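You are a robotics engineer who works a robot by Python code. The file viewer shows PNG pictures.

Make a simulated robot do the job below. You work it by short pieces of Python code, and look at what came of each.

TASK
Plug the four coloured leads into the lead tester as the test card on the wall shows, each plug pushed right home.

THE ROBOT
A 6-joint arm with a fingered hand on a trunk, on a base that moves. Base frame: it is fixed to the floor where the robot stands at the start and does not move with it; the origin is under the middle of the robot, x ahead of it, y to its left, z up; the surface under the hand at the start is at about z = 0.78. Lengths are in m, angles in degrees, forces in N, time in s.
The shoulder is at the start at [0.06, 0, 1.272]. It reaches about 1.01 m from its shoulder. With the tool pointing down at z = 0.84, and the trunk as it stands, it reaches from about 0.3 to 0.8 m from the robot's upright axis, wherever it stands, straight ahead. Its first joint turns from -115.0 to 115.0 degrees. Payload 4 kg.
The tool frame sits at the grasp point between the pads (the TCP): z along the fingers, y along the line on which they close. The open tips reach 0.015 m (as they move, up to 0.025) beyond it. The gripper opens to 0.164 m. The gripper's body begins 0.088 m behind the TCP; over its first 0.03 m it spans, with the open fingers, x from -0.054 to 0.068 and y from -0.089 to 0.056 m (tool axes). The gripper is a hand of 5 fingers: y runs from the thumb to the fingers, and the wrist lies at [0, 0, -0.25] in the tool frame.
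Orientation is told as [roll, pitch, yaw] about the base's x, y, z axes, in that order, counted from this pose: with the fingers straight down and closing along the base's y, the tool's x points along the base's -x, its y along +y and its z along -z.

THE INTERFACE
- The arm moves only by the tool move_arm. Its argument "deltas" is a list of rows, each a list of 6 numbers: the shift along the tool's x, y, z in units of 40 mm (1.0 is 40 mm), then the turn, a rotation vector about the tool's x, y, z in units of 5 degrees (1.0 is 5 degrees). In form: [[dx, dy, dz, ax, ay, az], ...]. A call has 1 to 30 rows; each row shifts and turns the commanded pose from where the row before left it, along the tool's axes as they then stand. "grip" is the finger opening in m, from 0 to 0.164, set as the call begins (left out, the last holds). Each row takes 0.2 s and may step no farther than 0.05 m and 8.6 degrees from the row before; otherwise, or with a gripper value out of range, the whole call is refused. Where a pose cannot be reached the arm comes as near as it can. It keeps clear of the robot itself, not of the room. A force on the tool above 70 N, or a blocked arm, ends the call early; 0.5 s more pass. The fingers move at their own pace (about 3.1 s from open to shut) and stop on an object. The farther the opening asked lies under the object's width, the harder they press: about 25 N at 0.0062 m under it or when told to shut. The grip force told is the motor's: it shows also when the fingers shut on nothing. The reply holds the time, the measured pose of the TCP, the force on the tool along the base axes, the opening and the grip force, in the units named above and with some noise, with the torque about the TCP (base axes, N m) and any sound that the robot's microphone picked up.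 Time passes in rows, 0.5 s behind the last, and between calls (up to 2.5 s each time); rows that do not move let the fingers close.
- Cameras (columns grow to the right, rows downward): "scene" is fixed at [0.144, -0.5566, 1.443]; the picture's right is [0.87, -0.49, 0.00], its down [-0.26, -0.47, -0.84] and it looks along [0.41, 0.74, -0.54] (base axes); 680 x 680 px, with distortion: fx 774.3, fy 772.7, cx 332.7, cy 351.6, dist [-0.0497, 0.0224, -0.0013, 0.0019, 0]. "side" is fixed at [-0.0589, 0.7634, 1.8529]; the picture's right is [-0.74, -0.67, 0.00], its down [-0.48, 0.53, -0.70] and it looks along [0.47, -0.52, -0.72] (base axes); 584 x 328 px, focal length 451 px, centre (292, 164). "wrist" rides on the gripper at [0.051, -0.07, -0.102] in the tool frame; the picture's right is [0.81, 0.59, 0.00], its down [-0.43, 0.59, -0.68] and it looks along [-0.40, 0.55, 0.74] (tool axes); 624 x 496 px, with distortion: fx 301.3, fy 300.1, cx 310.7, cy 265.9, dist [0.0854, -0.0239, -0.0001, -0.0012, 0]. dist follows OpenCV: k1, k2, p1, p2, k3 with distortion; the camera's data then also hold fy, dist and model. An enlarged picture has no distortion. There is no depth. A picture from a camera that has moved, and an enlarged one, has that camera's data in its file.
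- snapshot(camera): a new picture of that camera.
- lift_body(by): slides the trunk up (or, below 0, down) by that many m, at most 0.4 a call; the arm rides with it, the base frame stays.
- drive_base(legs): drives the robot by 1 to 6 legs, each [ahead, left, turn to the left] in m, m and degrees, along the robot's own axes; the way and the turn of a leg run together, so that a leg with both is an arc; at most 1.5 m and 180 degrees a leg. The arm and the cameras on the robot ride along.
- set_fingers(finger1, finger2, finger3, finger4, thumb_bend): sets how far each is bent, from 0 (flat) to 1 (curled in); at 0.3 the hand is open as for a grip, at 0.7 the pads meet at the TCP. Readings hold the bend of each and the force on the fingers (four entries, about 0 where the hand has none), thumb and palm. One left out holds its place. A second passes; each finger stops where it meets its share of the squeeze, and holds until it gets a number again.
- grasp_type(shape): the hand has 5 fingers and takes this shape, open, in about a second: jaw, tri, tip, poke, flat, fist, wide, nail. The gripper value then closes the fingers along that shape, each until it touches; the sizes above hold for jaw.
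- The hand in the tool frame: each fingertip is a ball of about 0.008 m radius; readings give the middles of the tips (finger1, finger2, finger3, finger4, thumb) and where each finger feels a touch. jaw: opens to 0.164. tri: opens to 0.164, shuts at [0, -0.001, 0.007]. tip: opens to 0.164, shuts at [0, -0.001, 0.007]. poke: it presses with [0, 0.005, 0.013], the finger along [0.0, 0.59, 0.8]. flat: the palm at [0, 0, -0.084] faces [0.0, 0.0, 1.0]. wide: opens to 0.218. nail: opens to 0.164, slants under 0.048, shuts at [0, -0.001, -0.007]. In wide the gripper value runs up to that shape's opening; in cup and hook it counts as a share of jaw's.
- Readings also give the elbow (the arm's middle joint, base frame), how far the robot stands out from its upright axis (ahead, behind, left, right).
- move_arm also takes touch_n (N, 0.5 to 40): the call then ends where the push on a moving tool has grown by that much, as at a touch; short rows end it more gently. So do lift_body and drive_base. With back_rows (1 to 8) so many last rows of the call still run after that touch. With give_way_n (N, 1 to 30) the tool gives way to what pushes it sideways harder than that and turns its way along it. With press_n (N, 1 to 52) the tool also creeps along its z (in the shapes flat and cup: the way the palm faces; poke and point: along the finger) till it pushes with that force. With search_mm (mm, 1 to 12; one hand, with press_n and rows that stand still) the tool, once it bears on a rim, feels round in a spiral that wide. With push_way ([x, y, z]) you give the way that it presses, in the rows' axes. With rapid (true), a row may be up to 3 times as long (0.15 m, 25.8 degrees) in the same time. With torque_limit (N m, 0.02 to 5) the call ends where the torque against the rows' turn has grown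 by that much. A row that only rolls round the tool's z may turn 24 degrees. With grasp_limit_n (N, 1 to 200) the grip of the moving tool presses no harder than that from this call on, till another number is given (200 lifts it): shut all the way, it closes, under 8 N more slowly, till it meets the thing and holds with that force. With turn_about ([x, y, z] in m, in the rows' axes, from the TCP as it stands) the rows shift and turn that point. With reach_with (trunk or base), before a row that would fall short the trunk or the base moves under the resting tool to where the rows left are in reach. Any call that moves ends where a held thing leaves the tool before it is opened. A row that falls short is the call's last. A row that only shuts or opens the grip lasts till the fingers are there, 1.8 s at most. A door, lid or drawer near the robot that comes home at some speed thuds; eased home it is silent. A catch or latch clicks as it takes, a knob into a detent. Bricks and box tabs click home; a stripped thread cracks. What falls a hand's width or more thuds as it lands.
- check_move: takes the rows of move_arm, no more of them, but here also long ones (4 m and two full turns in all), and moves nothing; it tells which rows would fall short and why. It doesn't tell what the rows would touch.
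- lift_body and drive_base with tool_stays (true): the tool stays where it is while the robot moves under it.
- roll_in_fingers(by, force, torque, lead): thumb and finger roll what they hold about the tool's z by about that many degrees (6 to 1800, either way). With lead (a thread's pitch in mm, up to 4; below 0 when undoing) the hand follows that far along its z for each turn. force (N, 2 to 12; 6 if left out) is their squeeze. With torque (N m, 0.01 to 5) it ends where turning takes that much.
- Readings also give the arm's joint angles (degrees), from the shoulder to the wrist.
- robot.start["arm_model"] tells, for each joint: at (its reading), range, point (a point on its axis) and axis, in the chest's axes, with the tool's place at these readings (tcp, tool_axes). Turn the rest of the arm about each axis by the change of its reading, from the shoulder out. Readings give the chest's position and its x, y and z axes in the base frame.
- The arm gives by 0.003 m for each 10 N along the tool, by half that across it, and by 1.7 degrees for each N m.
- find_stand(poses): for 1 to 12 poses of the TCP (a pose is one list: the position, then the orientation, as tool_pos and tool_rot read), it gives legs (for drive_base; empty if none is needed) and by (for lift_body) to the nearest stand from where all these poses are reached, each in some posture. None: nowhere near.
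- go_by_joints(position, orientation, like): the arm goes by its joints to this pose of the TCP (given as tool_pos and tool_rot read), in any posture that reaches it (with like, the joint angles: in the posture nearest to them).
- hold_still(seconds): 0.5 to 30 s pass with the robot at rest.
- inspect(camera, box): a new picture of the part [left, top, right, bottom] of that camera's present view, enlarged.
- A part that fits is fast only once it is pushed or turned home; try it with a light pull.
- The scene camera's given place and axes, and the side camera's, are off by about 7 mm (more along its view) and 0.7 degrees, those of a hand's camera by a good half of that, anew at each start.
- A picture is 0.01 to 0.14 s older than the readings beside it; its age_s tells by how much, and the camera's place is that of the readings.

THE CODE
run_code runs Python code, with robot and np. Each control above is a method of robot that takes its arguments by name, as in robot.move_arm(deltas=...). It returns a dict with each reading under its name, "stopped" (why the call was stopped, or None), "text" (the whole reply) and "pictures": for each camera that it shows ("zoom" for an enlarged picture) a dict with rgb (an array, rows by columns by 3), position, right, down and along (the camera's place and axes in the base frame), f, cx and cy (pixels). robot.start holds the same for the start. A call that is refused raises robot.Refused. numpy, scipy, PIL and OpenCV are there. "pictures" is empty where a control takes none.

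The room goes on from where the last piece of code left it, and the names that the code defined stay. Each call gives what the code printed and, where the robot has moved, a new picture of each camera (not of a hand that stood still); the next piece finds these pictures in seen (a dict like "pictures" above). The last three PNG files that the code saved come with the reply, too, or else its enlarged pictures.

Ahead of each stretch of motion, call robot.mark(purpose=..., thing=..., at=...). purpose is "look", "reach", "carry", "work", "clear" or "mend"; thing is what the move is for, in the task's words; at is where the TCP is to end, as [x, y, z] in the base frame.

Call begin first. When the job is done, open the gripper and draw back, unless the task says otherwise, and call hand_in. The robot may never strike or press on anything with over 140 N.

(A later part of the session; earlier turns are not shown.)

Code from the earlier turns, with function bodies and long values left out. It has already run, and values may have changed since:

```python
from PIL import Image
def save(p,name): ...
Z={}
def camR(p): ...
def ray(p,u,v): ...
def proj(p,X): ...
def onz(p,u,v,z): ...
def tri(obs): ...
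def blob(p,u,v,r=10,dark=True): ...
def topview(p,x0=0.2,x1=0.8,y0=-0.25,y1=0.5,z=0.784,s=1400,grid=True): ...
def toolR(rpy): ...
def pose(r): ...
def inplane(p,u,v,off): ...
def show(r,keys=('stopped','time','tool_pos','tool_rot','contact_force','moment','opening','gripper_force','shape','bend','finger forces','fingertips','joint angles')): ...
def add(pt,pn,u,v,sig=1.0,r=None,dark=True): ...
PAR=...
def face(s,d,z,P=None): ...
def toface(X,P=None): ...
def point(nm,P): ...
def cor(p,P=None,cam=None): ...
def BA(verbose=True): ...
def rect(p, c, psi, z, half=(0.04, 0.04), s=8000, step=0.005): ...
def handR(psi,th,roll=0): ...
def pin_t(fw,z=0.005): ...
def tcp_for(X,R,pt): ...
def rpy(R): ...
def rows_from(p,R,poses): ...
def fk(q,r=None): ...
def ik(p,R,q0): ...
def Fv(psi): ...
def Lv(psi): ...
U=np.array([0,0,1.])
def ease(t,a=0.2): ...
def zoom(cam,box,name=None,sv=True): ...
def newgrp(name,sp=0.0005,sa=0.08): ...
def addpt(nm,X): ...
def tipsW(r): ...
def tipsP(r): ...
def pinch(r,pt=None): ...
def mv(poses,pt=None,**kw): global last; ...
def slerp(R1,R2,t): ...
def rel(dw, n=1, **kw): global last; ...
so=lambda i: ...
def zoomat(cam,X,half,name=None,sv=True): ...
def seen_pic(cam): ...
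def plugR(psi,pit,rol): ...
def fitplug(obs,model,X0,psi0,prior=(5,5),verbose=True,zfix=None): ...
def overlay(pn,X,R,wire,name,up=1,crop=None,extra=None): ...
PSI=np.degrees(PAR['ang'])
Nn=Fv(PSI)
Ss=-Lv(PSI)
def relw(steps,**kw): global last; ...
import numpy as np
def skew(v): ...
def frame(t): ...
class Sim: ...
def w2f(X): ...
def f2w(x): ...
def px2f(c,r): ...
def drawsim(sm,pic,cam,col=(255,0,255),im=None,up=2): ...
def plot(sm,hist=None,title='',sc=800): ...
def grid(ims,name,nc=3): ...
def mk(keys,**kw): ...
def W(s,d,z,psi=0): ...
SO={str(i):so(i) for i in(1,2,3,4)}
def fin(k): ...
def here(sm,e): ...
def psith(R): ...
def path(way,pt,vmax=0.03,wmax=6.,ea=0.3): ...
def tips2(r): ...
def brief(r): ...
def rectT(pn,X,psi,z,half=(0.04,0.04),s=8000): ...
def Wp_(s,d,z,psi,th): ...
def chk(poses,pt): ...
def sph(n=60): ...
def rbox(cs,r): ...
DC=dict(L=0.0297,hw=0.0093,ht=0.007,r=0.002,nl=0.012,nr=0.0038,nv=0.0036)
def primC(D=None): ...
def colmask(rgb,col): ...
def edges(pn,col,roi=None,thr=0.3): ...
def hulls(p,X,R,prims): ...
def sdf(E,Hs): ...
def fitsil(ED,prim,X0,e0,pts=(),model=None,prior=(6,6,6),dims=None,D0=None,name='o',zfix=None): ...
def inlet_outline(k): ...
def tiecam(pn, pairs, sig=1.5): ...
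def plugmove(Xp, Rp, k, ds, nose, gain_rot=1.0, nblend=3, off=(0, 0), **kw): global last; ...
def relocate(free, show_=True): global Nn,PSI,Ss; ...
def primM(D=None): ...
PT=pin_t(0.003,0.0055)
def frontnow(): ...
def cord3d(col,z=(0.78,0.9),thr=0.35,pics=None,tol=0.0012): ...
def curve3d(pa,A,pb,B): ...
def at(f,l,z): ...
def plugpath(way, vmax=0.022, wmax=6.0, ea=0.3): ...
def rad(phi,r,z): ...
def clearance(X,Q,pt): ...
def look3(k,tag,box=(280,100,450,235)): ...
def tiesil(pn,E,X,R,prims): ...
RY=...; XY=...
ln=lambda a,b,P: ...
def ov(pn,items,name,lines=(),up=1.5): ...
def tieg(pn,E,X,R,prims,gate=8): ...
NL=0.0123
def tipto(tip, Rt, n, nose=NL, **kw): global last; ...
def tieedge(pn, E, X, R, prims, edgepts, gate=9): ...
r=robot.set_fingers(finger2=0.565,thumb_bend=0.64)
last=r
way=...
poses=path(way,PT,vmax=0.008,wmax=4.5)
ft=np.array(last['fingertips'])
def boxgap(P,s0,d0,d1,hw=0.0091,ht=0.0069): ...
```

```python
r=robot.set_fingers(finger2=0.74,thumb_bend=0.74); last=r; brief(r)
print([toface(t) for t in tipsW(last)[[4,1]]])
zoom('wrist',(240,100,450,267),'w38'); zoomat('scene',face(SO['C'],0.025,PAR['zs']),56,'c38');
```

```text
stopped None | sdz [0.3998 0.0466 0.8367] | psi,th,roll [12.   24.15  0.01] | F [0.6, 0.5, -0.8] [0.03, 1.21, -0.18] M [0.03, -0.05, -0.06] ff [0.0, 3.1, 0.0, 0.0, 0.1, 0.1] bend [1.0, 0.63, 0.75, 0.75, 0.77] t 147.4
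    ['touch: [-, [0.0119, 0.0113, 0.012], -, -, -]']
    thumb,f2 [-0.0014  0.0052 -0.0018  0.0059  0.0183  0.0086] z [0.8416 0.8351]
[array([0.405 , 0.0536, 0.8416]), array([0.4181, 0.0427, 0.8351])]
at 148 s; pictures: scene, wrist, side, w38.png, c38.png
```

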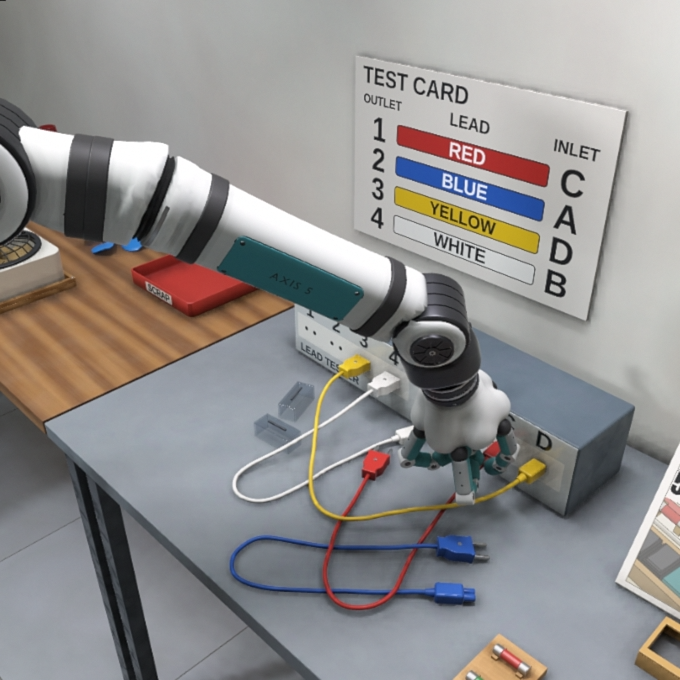

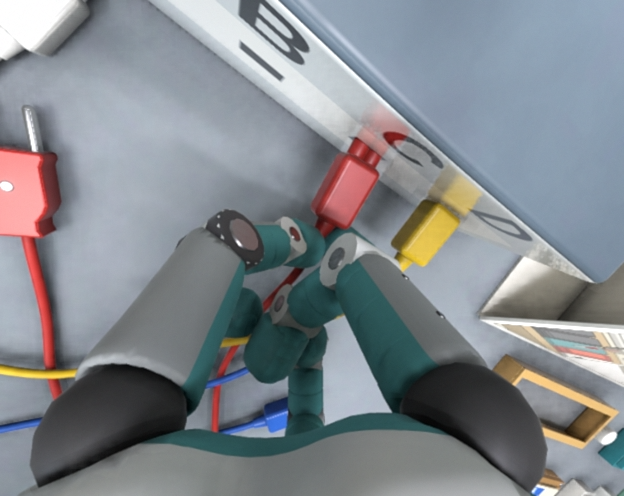

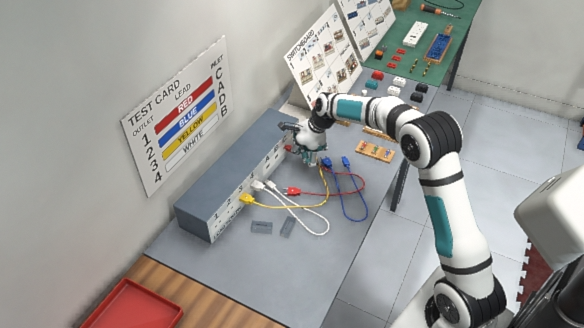

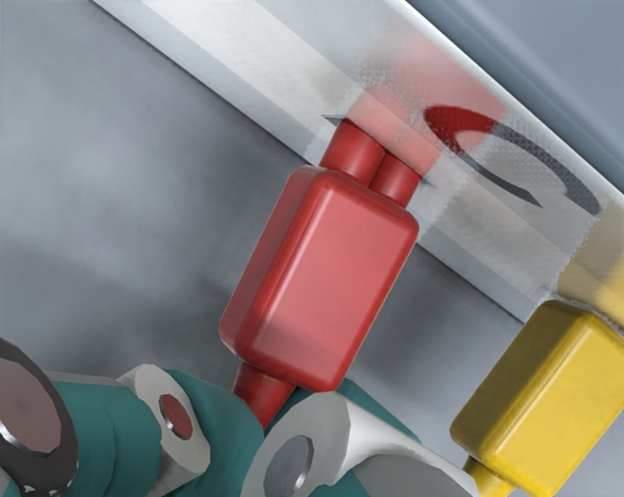

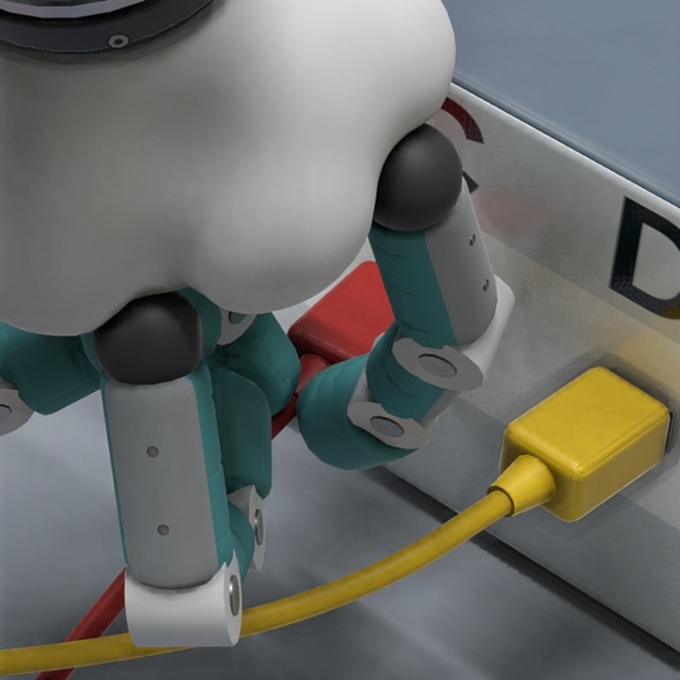

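```python
for t in ('37','38'):
    pn='w'+t; E=edges(pn,'Y',roi=(440,295,624,497)); E=E[ln((550,298),(624,335),E)>8]
    tieg(pn,E,XY,RY,primC())
    Er=edges(pn,'R',roi=(170,140,430,430)); Er=Er[ln((340,118),(425,178),Er)>8]
    Ec=edges('c'+t,'R',roi=(245,250,440,410))
    X0_=face(0.4013,0.0065,0.837) if t=='37' else face(0.402,0.008,0.836)
    Xp,Rp,_=fitsil({pn:Er,'c'+t:Ec},primC,X0_,np.array([PSI+(0 if t=='37' else 8),2,2]),prior=(8,8,8),name='o'+t[1])
    print('tip',toface(Xp+Rp@[NL,0,0]),'back',toface(Xp+Rp@[-0.0296,0,0]))
T=tipsW(last); print([(Rp.T@(t-Xp)).round(4) for t in T[[4,1]]])
```

```text
tie [-0.44  0.74  0.14] [ 0.06  0.04 -0.02] 0.7092320344981635
front sdz [0.4001 0.0056 0.836 ] psi-PSI,pitch,roll [-4.25  2.31 -5.52]  {'w37': (255, 1.91), 'c37': (120, 1.34)}
tip [ 0.401  -0.0066  0.8364] back [0.3979 0.0351 0.8348]
tie [0.27 0.91 0.04] [ 0.06 -0.02 -0.02] 3.7219416775326537
front sdz [0.4022 0.0058 0.8366] psi-PSI,pitch,roll [ 6.79 -0.19 -2.06]  {'w38': (227, 1.07), 'c38': (41, 0.4)}
tip [ 0.4007 -0.0064  0.8366] back [0.4057 0.0352 0.8367]
[array([-0.0478,  0.0027,  0.0049]), array([-0.0385, -0.0114, -0.0021])]
at 148 s; pictures: o7.png, o8.png
```

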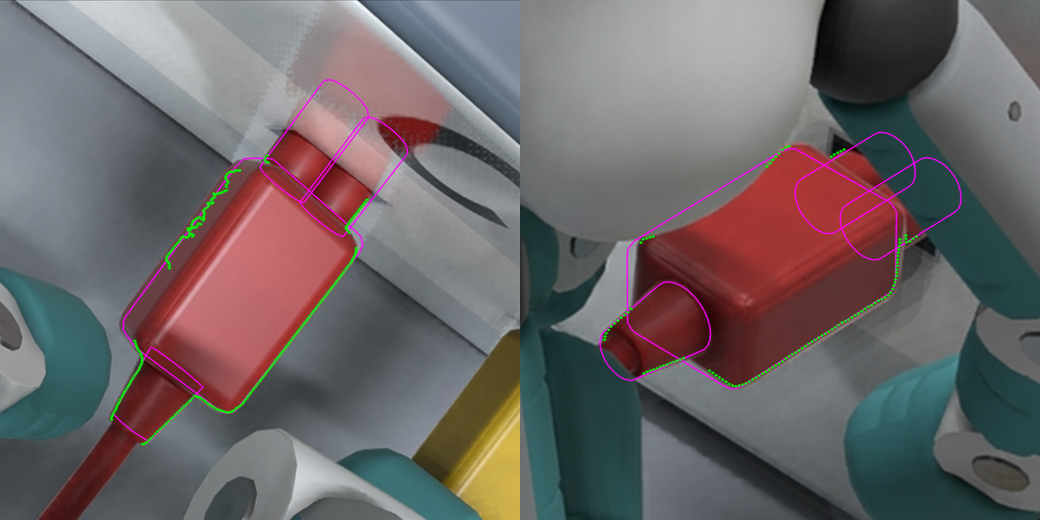

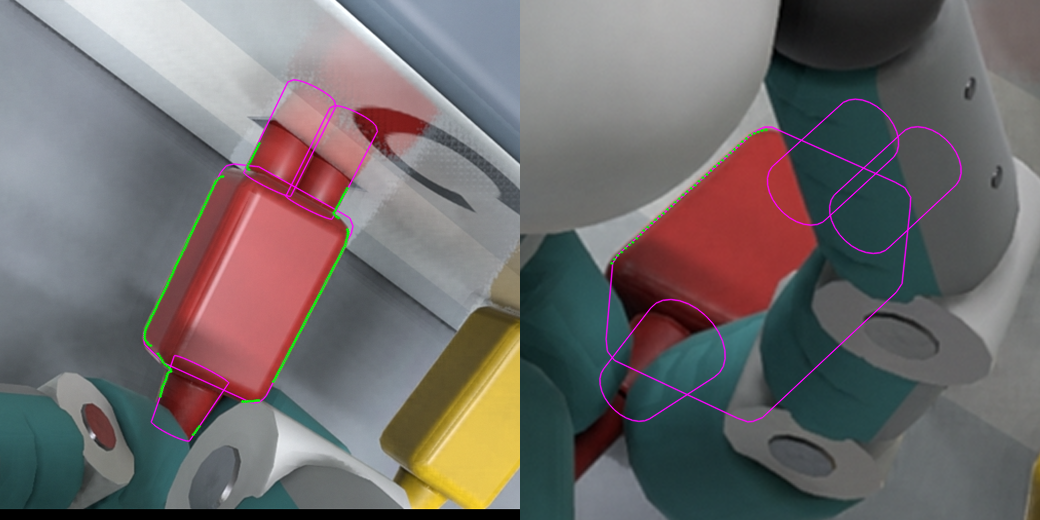

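```python
r=robot.set_fingers(finger2=0.68,thumb_bend=0.665); last=r; brief(r)
print([toface(t) for t in tipsW(last)[[4,1]]])
zoom('wrist',(240,100,450,267),'w39'); zoomat('scene',face(SO['C'],0.025,PAR['zs']),56,'c39');
```

```text
stopped None | sdz [0.3999 0.0465 0.8371] | psi,th,roll [11.97 24.12 -0.08] | F [0.4, -0.6, 0.0] [-2.93, -0.92, 0.12] M [-0.02, 0.01, 0.0] ff [0.0, 0.0, 0.0, 0.0, 0.1, 0.1] bend [1.0, 0.69, 0.75, 0.75, 0.68] t 149.2
    thumb,f2 [ 0.0055 -0.0154  0.0057  0.0035  0.0113  0.0059] z [0.8379 0.8369]
[array([0.3845, 0.0441, 0.8379]), array([0.4112, 0.046 , 0.8369])]
at 149 s; pictures: scene, wrist, side, w39.png, c39.png
```

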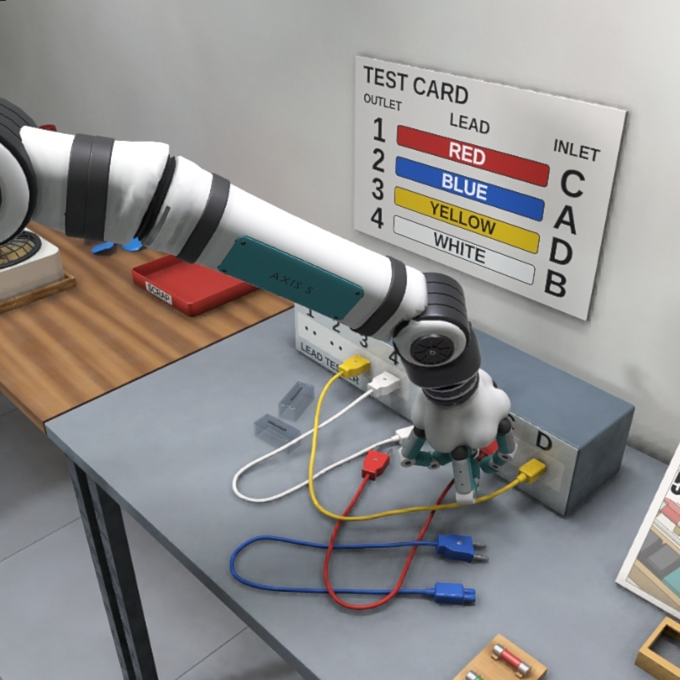

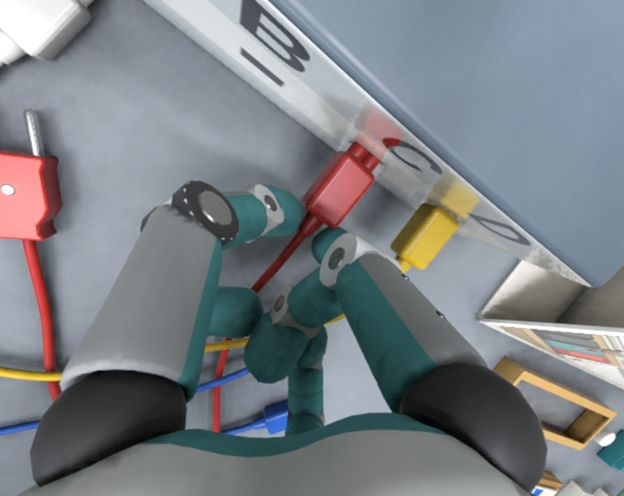

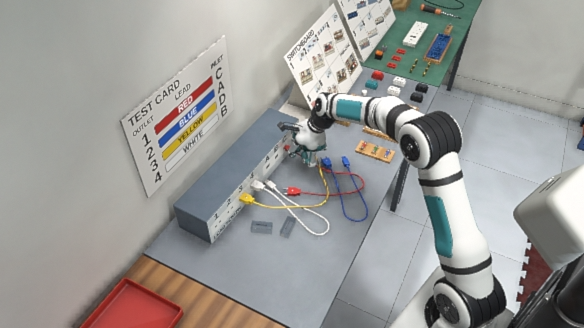

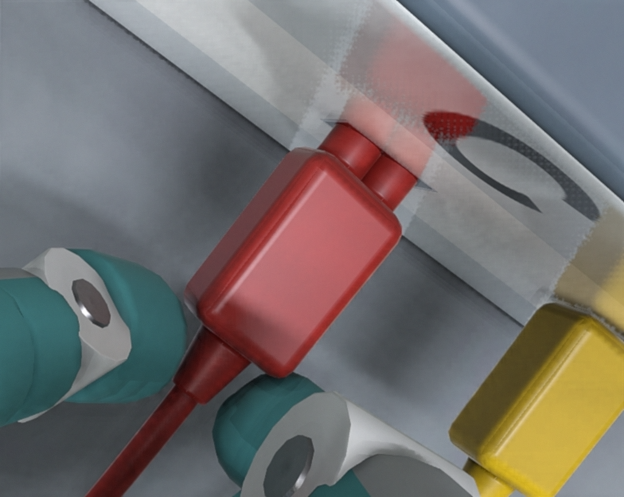

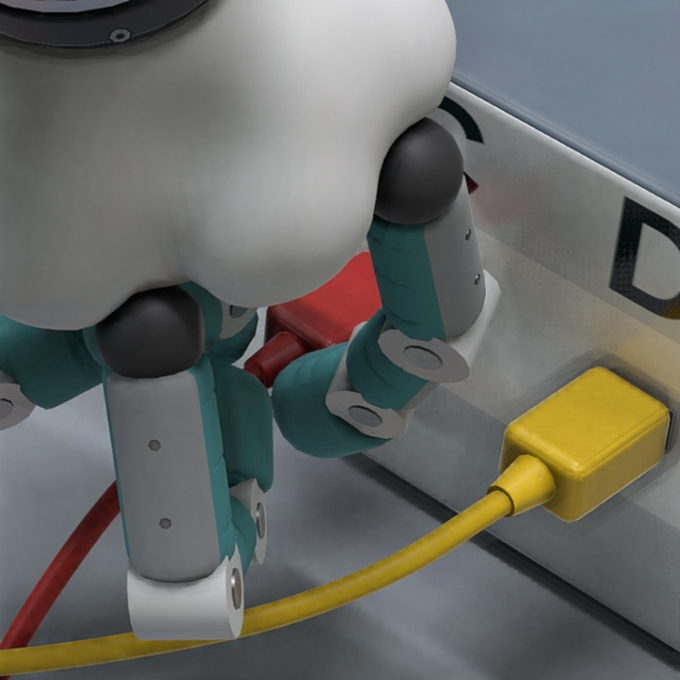

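```python
robot.mark(purpose='work',thing="press the red lead's connector home in inlet C",at=[float(v) for v in pose(last)[0]+0.016*Nn])
relw([0.0015*Nn+0.0008*Ss]*3+[0.0015*Nn]*7,touch_n=11)
F=np.array(last['contact_force']); print('F along s,n,z',F@Ss,F@Nn,F[2]); print([toface(t) for t in tipsW(last)[[4,1]]])
zoom('wrist',(240,100,450,267),'w40'); zoomat('scene',face(SO['C'],0.025,PAR['zs']),56,'c40');
```

```text
stopped stopped in row 9: the force on the tool changed by as much as was asked; the commanded pose now lies on the row's line, as far along as the tool got | sdz [0.4012 0.0408 0.836 ] | psi,th,roll [11.87 23.94 -0.01] | F [-5.2, -1.9, 0.4] None M [0.06, 0.04, 0.0] ff [0.1, 4.6, 0.1, 0.0, 2.1, 0.1] bend [1.0, 0.69, 0.75, 0.75, 0.65] t 151.4
    ['touch: [-, [0.0087, 0.0034, 0.007], -, -, [0.0016, -0.0077, 0.0037]]']
    thumb,f2 [ 0.0029 -0.0111  0.0001  0.003   0.0105  0.0056] z [0.8409 0.8359]
F along s,n,z 0.7584578865433825 -5.484044277204566 0.4
[array([0.3902, 0.0431, 0.8409]), array([0.4118, 0.0408, 0.8359])]
at 151 s; pictures: scene, wrist, side, w40.png, c40.png
```

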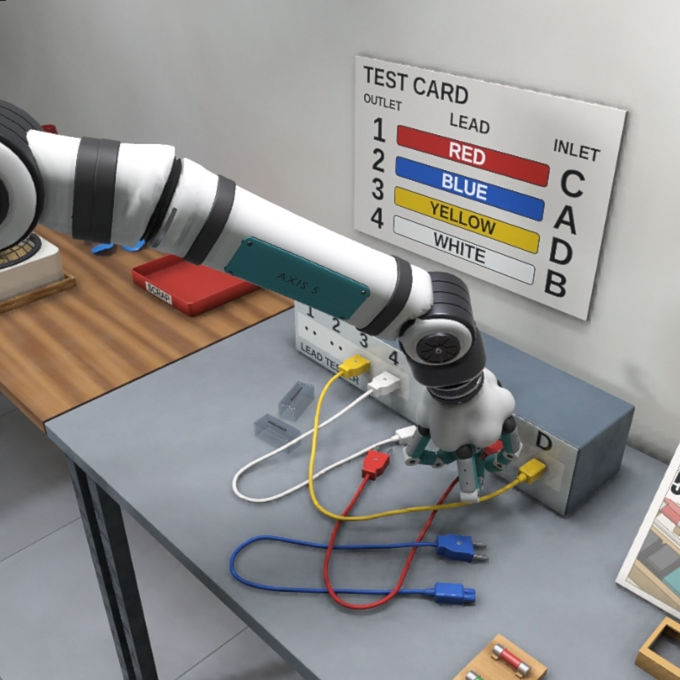

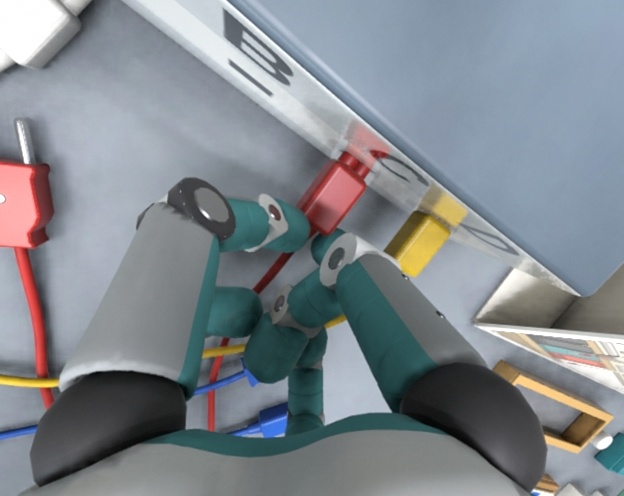

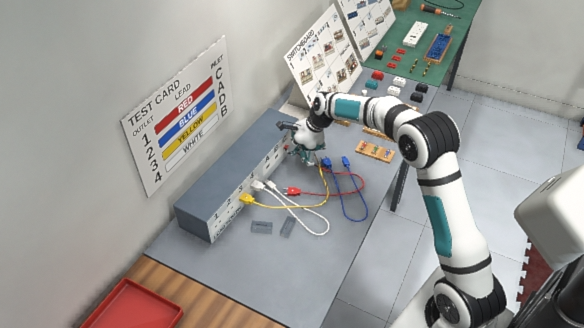

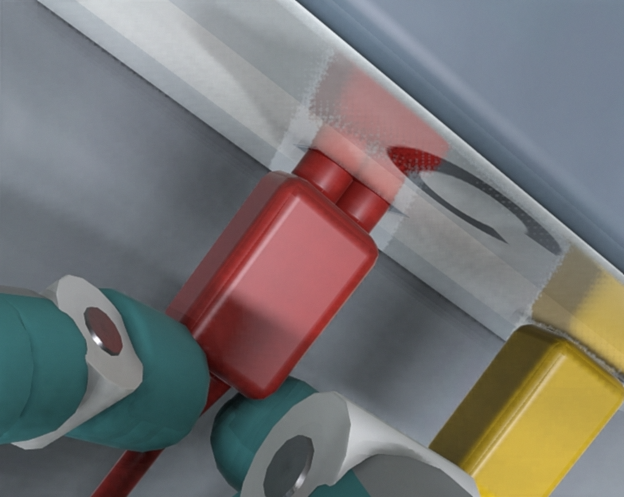

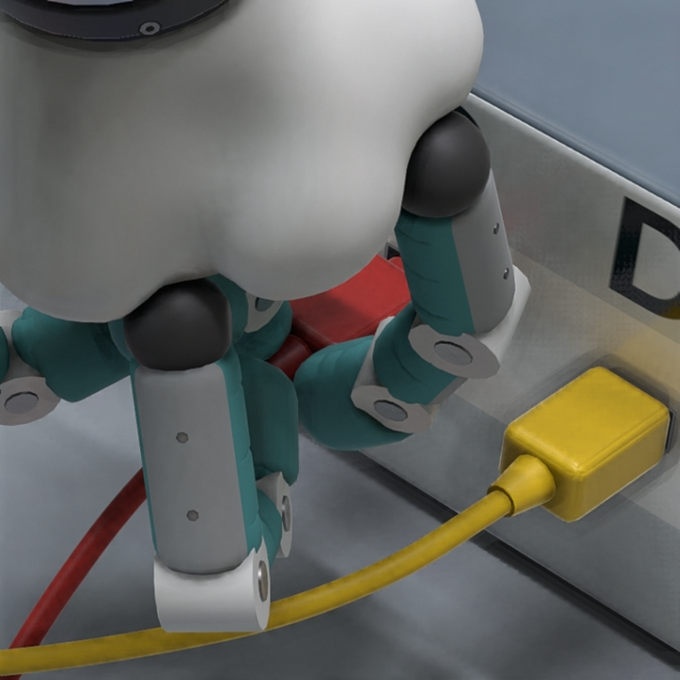

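```python
def fitC(t,roiY,lineY,roiR,lineR,roiC,X0,e0,col='R',name='o1'):
    pn='w'+t
    if roiY is not None:
        E=edges(pn,'Y',roi=roiY); E=E[ln(*lineY,E)>8]; tieg(pn,E,XY,RY,primC())
    Er=edges(pn,col,roi=roiR); Er=Er[ln(*lineR,Er)>8]
    ED={pn:Er}
    if roiC is not None: ED['c'+t]=edges('c'+t,col,roi=roiC)
    Xp,Rp,_=fitsil(ED,primC,X0,np.array(e0),prior=(8,8,8),name=name)
    print('tip',toface(Xp+Rp@[NL,0,0]),'back',toface(Xp+Rp@[-0.0296,0,0]))
    T=tipsW(last); print('tips in plug frame',[(Rp.T@(t-Xp)).round(4) for t in T[[4,1]]]); return Xp,Rp
Xp,Rp=fitC('40',(420,320,624,497),((525,322),(624,375)),(160,165,400,410),((315,148),(395,205)),(285,250,415,330),face(0.4005,0.0058,0.836),[PSI-3,4,-3])
zoomat('side',face(SO['C'],0.02,PAR['zs']),30,'s40');
```

```text
tie [0.1  0.13 0.22] [ 0.01 -0.01  0.03] 1.9248925609812022
front sdz [0.4026 0.0024 0.8361] psi-PSI,pitch,roll [ -3.16   6.28 -16.84]  {'w40': (158, 1.33), 'c40': (36, 1.88)}
tip [ 0.4033 -0.0098  0.8374] back [0.401  0.0318 0.8329]
tips in plug frame [array([-0.0405,  0.0071,  0.0118]), array([-0.0376, -0.0119,  0.0005])]
at 151 s; pictures: o1.png, s40.png
```

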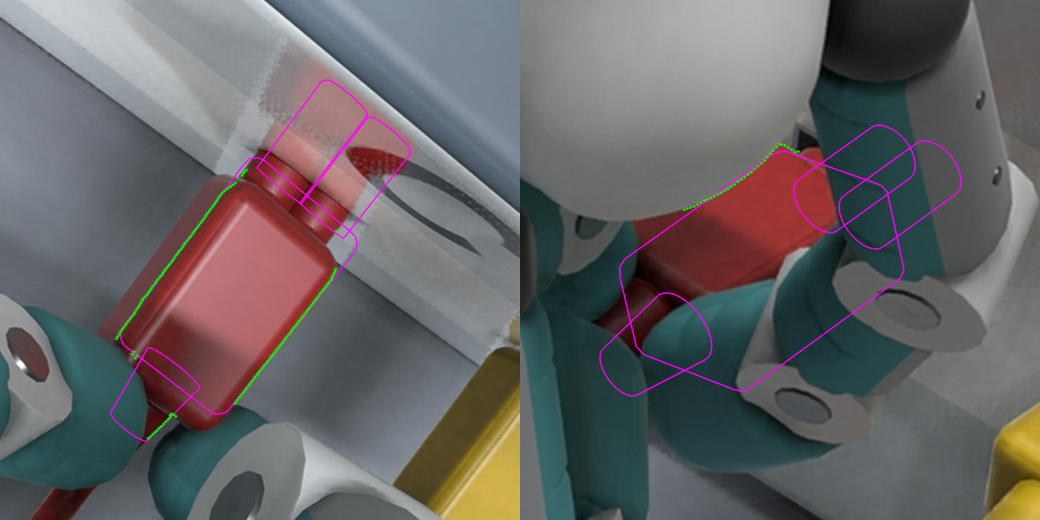

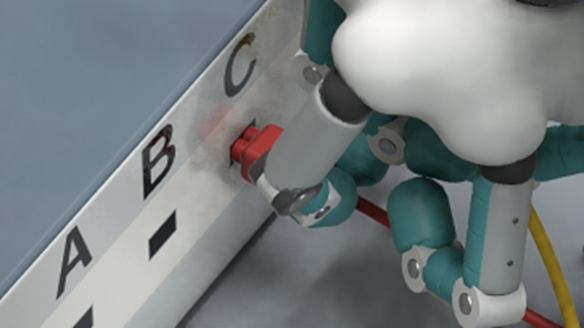

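```python
Er=edges('w40','R',roi=(160,165,400,410),thr=0.12); Er=Er[ln((315,148),(395,205),Er)>14]
zoomat('side',face(SO['C'],0.02,PAR['zs']),48,'s40',sv=False)
c=cor(Z['s40']); u,v=proj(c,face(SO['C'],0.01,PAR['zs']))[0]; Es=edges('s40','R',roi=(u-12,v-25,u+14,v+22),thr=0.25)
Xp,Rp,_=fitsil({'w40':Er,'c40':edges('c40','R',roi=(350,250,385,290),thr=0.2)},primC,face(0.4005,0.0062,0.8365),np.array([PSI-3,1,0]),prior=(5,5,5),name='o1')
print('tip',toface(Xp+Rp@[NL,0,0]),'back',toface(Xp+Rp@[-0.0296,0,0]))
T=tipsW(last); print('tips in plug frame',[(Rp.T@(t-Xp)).round(4) for t in T[[4,1]]]); ov('s40',[(Xp,Rp,primC())],'o2',up=2)
```

```text
front sdz [0.4009 0.0064 0.8365] psi-PSI,pitch,roll [-5.76 -2.35  2.36]  {'w40': (182, 0.54), 'c40': (5, 3.5)}
tip [ 0.4021 -0.0058  0.836 ] back [0.3979 0.0358 0.8378]
tips in plug frame [array([-0.0377,  0.0071,  0.0025]), array([-0.0331, -0.0144, -0.0014])]
at 151 s; pictures: o1.png, o2.png
```

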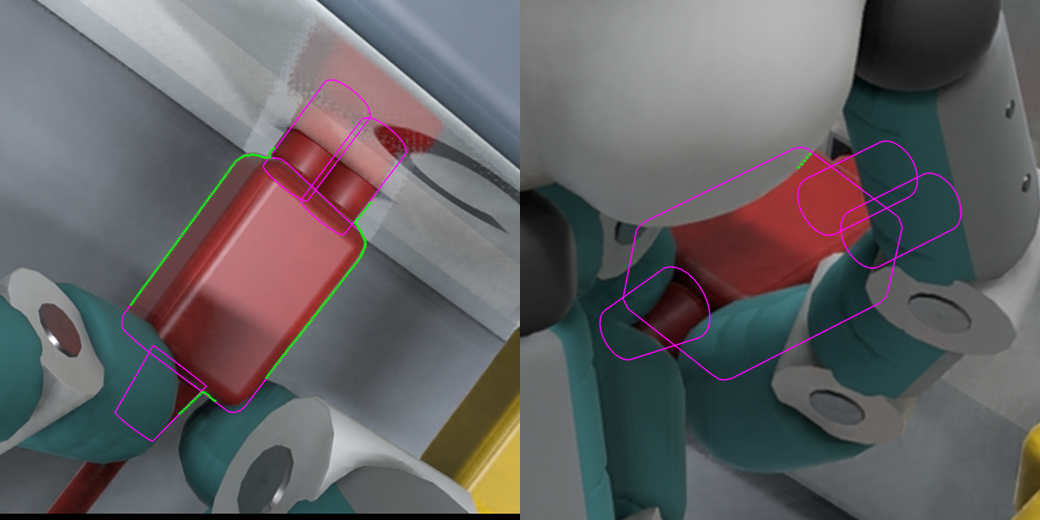

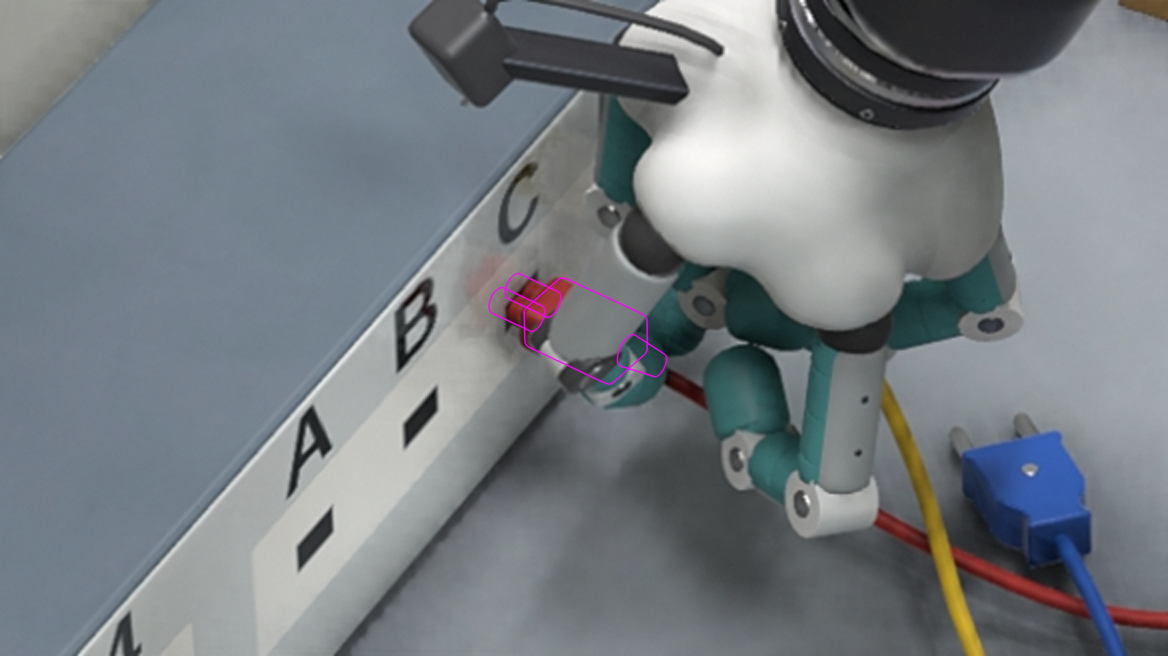

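```python
zoomat('scene',face(SO['C'],0.028,PAR['zs']),28,'c41')
ims=[]
for pit in (-2,2,6):
    Xq,Rq,_=fitsil({'w40':Er},primC,face(0.4009,0.0064,0.8368-0.0001*pit),np.array([PSI-3,pit,0]),prior=(8,0.05,8),zfix=0.8368-0.0001*pit,name='o1')
    print(toface(Xq+Rq@[-0.0296,0,0]))
    h,w,L=DC['ht']-0.0006,DC['hw']-0.0006,DC['L']-0.0006
    wire=[Xq+np.array(v)@Rq.T for v in ([(-0.0006,w,h),(-L,w,h),(-L,-w,h),(-0.0006,-w,h),(-0.0006,w,h)],[(-L,-w,h),(-L,-w,-h)])]
    ov('c41',[(Xq,Rq,primC()[-1:])],'o1',wire,up=1); ims.append(np.array(Image.open('o1.png'))[100:560,130:600])
Image.fromarray(np.hstack(ims)).save('o1.png')
```

```text
front sdz [0.4007 0.0064 0.837 ] psi-PSI,pitch,roll [-5.64 -2.    1.65]  {'w40': (182, 0.55)}
[0.3978 0.0359 0.838 ]
front sdz [0.4009 0.0063 0.8366] psi-PSI,pitch,roll [-4.2   1.99  4.56]  {'w40': (182, 0.75)}
[0.3987 0.0358 0.8356]
front sdz [0.4003 0.0064 0.8382] psi-PSI,pitch,roll [-2.72  6.    3.07]  {'w40': (182, 0.96)}
[0.3989 0.0358 0.8351]
at 151 s; pictures: c41.png, o1.png
```

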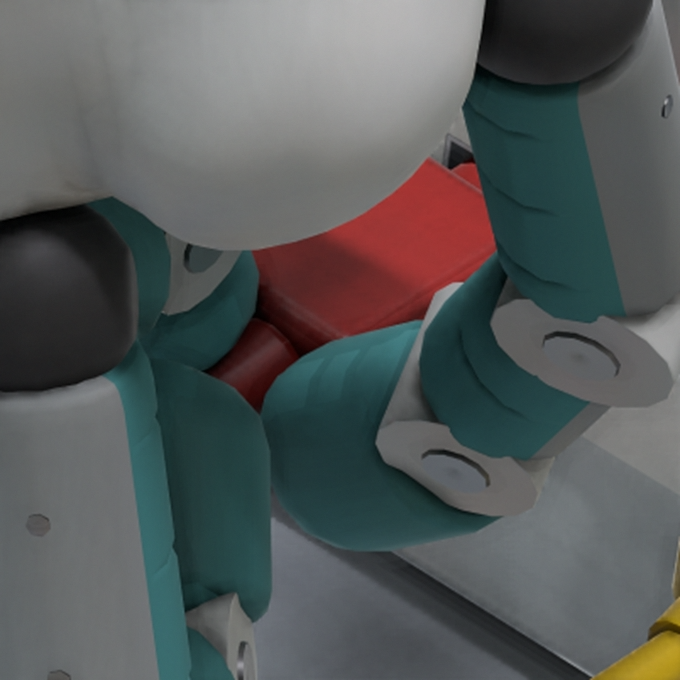

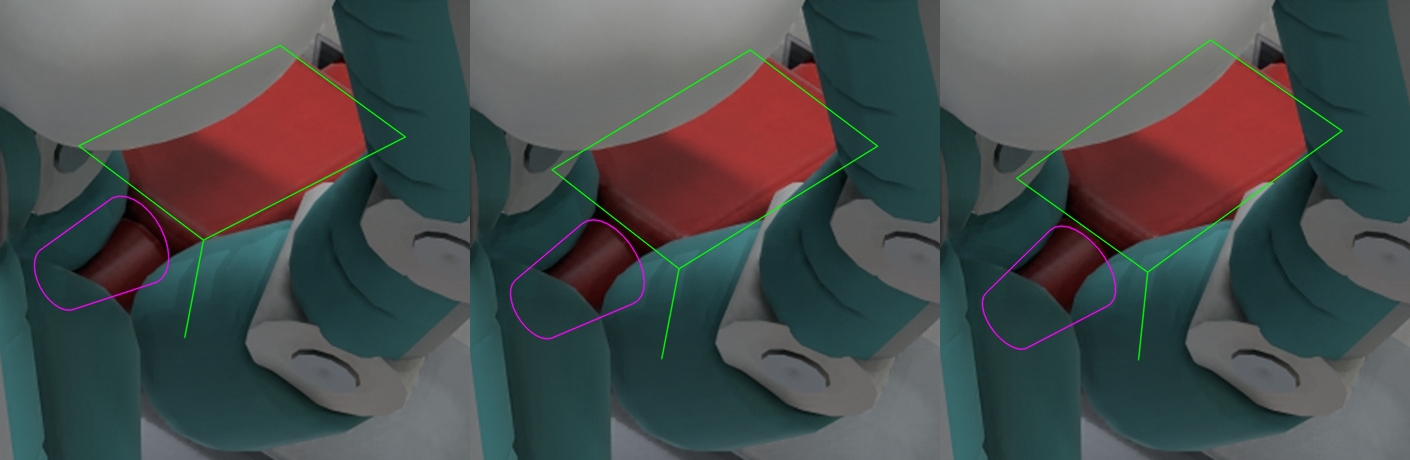

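```python
relw([0.0015*Ss-0.0005*U,0.0012*Ss-0.0005*U+0.001*Nn,0.0006*Ss+0.0015*Nn]+[0.0015*Nn]*9,touch_n=14)
F=np.array(last['contact_force']); print('F along s,n,z',F@Ss,F@Nn,F[2]); print([toface(t) for t in tipsW(last)[[4,1]]])
zoom('wrist',(240,100,450,267),'w42'); zoomat('scene',face(SO['C'],0.025,PAR['zs']),56,'c42');
```

```text
stopped stopped in row 5: the held thing left the tool; the commanded pose is now the measured one | sdz [0.4025 0.039  0.8361] | psi,th,roll [12.4  23.68  0.18] | F [-1.0, 0.9, 1.6] None M [-0.01, 0.0, -0.02] ff [0.0, 1.7, 0.0, 0.0, 3.5, 0.0] bend [1.0, 0.67, 0.75, 0.75, 0.67] t 152.9
    ['touch: [-, [0.0111, 0.008, 0.0093], -, -, [0.0018, -0.0018, 0.0066]]']
    thumb,f2 [ 0.003  -0.0067 -0.0036  0.0021  0.0127  0.007 ] z [0.8444 0.8343]
F along s,n,z -1.090962261662957 -0.7872746303719215 1.6
[array([0.3959, 0.0426, 0.8444]), array([0.4152, 0.0391, 0.8343])]
at 153 s; pictures: scene, wrist, side, w42.png, c42.png
```

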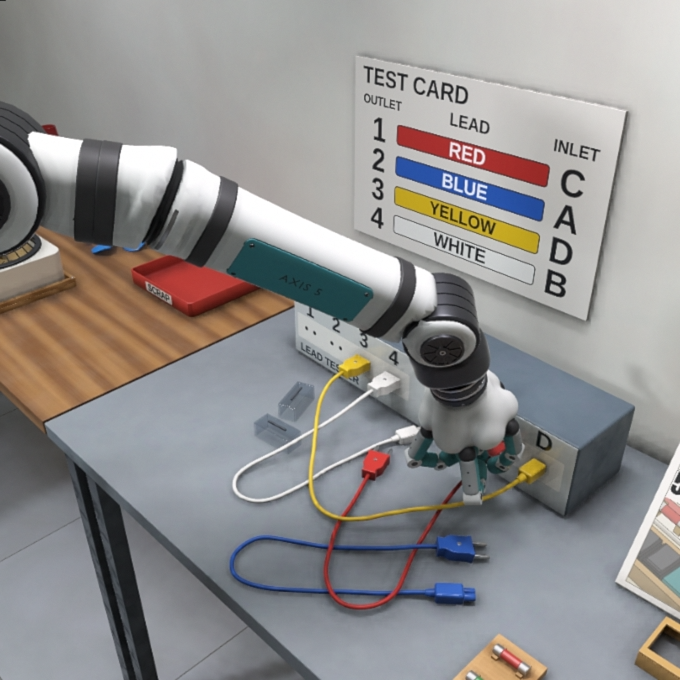

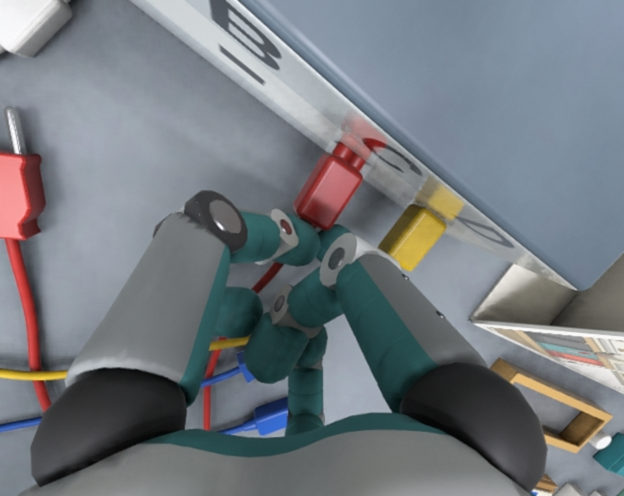

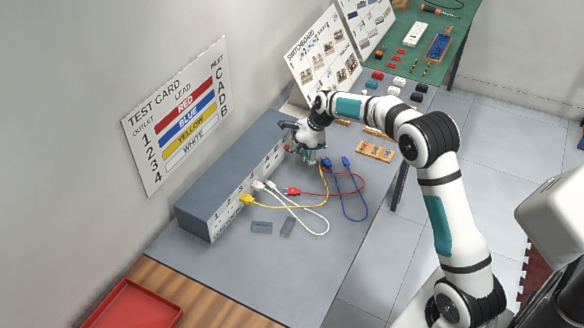

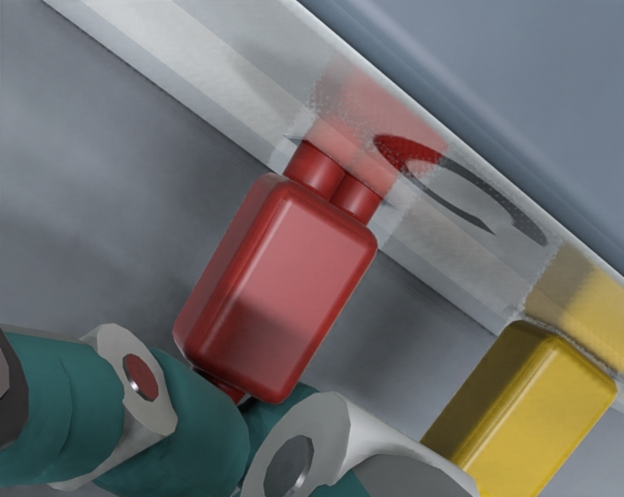

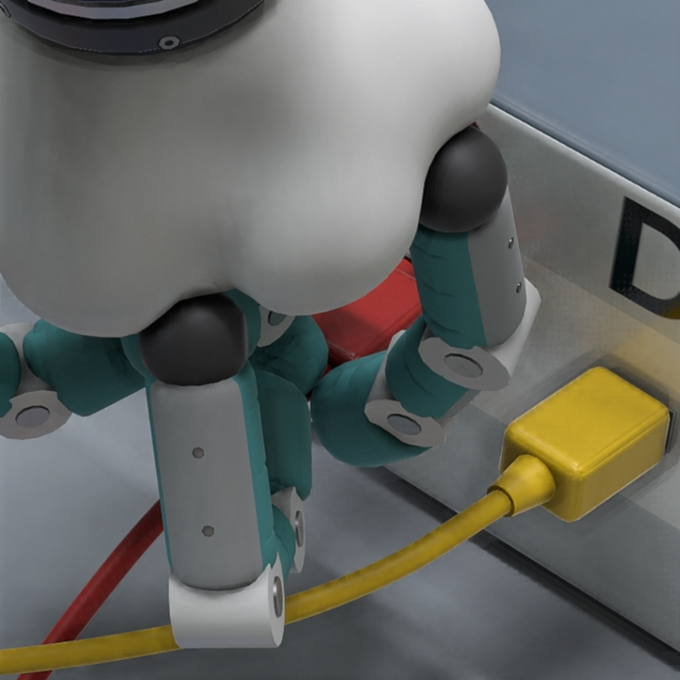

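```python
robot.mark(purpose='mend',thing="regrip the red lead's connector at its rear corners",at=[float(v) for v in pose(last)[0]-0.005*Ss])
r=robot.set_fingers(finger2=0.60,thumb_bend=0.63); last=r; brief(r)
print([toface(t) for t in tipsW(last)[[4,1]]])
zoom('wrist',(240,100,450,267),'w43'); zoomat('scene',face(SO['C'],0.025,PAR['zs']),56,'c43');
```

```text
stopped None | sdz [0.4045 0.0415 0.8352] | psi,th,roll [12.27 23.65  0.09] | F [-0.9, 0.8, 0.4] [-1.95, -0.32, 0.64] M [0.06, 0.0, -0.02] ff [0.0, 0.8, 0.0, 0.0, 0.5, 0.0] bend [1.0, 0.6, 0.75, 0.75, 0.64] t 154.9
    ['touch: [-, [0.0256, 0.032, 0.0025], -, -, [0.0063, -0.0125, 0.0022]]']
    thumb,f2 [ 0.005  -0.0152 -0.0008  0.0085  0.0263  0.0068] z [0.8418 0.8361]
[array([0.3893, 0.0422, 0.8418]), array([0.4308, 0.036 , 0.8361])]
at 155 s; pictures: scene, wrist, side, w43.png, c43.png
```

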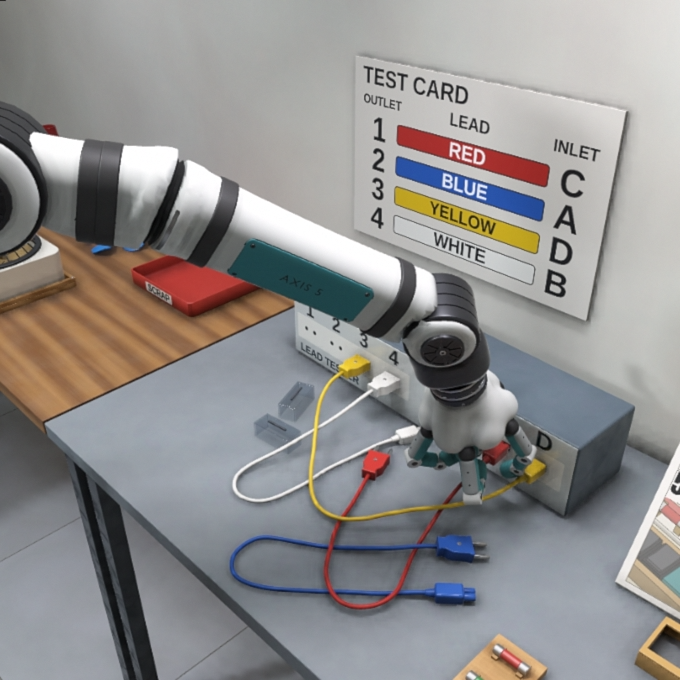

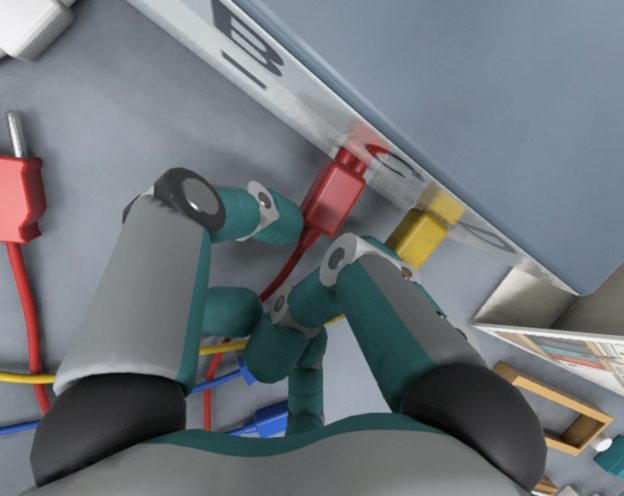

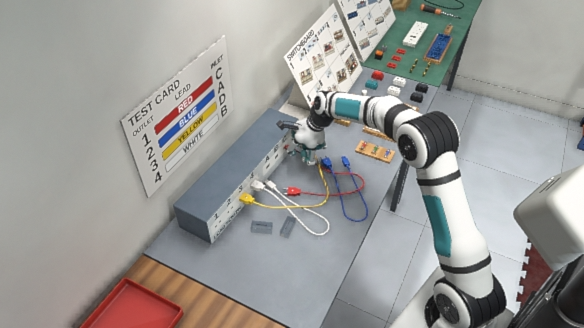

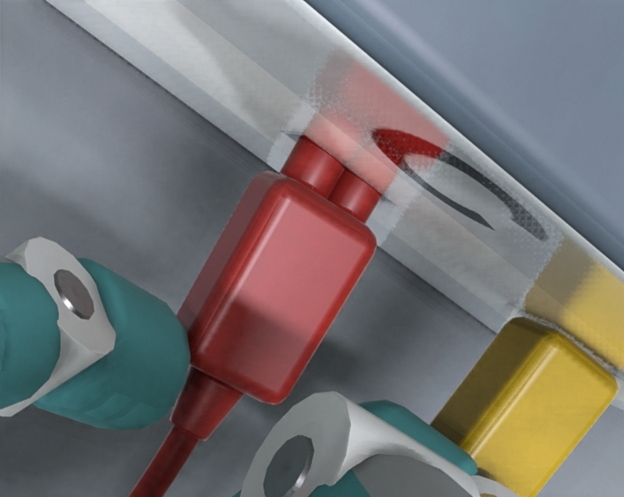

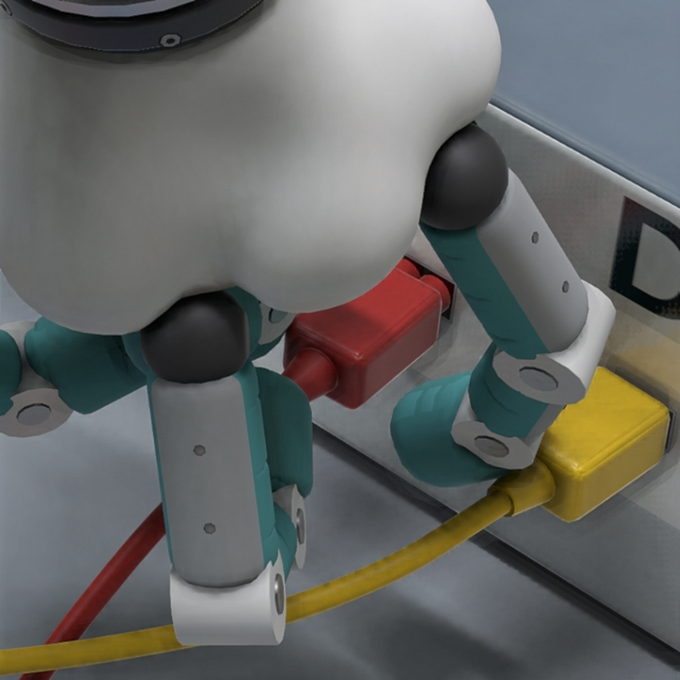

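```python
def fitC(t,roiY,lineY,roiR,lineR,roiC,X0,e0,col='R',name='o1',thr=0.14):
    pn='w'+t
    if roiY is not None:
        E=edges(pn,'Y',roi=roiY); E=E[ln(*lineY,E)>8]; tieg(pn,E,XY,RY,primC())
    Er=edges(pn,col,roi=roiR,thr=thr); Er=Er[ln(*lineR,Er)>14]
    ED={pn:Er}
    if roiC is not None: ED['c'+t]=edges('c'+t,col,roi=roiC,thr=thr+0.04)
    Xp,Rp,_=fitsil(ED,primC,X0,np.array(e0),prior=(8,8,8),name=name)
    print('tip',toface(Xp+Rp@[NL,0,0]),'back',toface(Xp+Rp@[-0.0296,0,0]))
    T=tipsW(last); print('tips in plug frame',[(Rp.T@(t-Xp)).round(4) for t in T[[4,1]]]); return Xp,Rp
Xp,Rp=fitC('43',(420,315,624,497),((520,316),(624,370)),(160,165,400,440),((303,134),(382,195)),(305,300,445,415),face(0.402,0.0065,0.836),[PSI+3,2,0])
```

```text
tie [ 0.88 -0.22 -0.12] [-0.02 -0.07  0.02] 0.39600588399313996
front sdz [0.4022 0.0054 0.8369] psi-PSI,pitch,roll [3.65 1.75 3.12]  {'w43': (231, 0.89), 'c43': (79, 0.63)}
tip [ 0.4014 -0.0069  0.8373] back [0.4041 0.0349 0.836 ]
tips in plug frame [array([-0.0358,  0.0155,  0.0051]), array([-0.0324, -0.0266,  0.0017])]
at 155 s; pictures: o1.png
```

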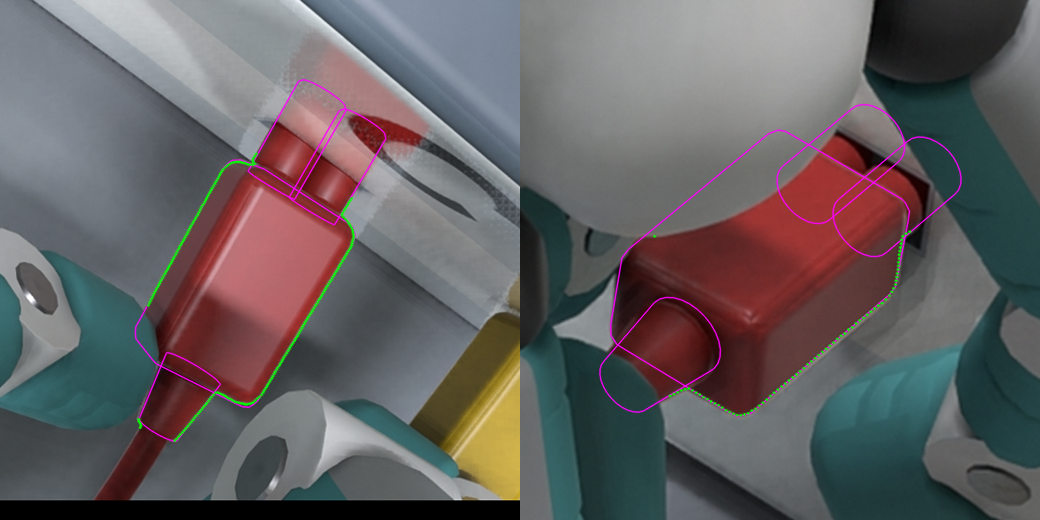

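```python
poses=path([(face(0.4000,0.0410,0.8354),PSI-2,23.5,0),(face(0.3975,0.0378,0.8355),PSI-7,23,0)],PT,vmax=0.003,wmax=2.5)
mv(poses); brief(last); print([toface(t) for t in tipsW(last)[[4,1]]])
zoom('wrist',(240,100,450,267),'w44'); zoomat('scene',face(SO['C'],0.025,PAR['zs']),56,'c44');
```

```text
stopped None | pinch [ 0.6486 -0.0217  0.837 ] want [ 0.6476 -0.0203  0.8355] | psi,th,roll [ 5.31 23.06 -0.09] | F [0.5, 0.9, -0.1] None ff [0.1, 0.0, 0.0, 0.0, 0.0, 0.0] t 156.6
    ["joints allow a turn about the tool's z of: [90.0, -240.0]"]
stopped None | sdz [0.399  0.0371 0.837 ] | psi,th,roll [ 5.31 23.06 -0.09] | F [0.5, 0.9, -0.1] None M [-0.01, 0.04, 0.02] ff [0.1, 0.0, 0.0, 0.0, 0.0, 0.0] bend [1.0, 0.6, 0.75, 0.75, 0.64] t 156.6
    thumb,f2 [ 0.0048 -0.0156  0.0002  0.0088  0.0263  0.0071] z [0.8426 0.8379]
[array([0.3835, 0.0356, 0.8426]), array([0.4259, 0.0344, 0.8379])]
at 157 s; pictures: scene, wrist, side, w44.png, c44.png
```

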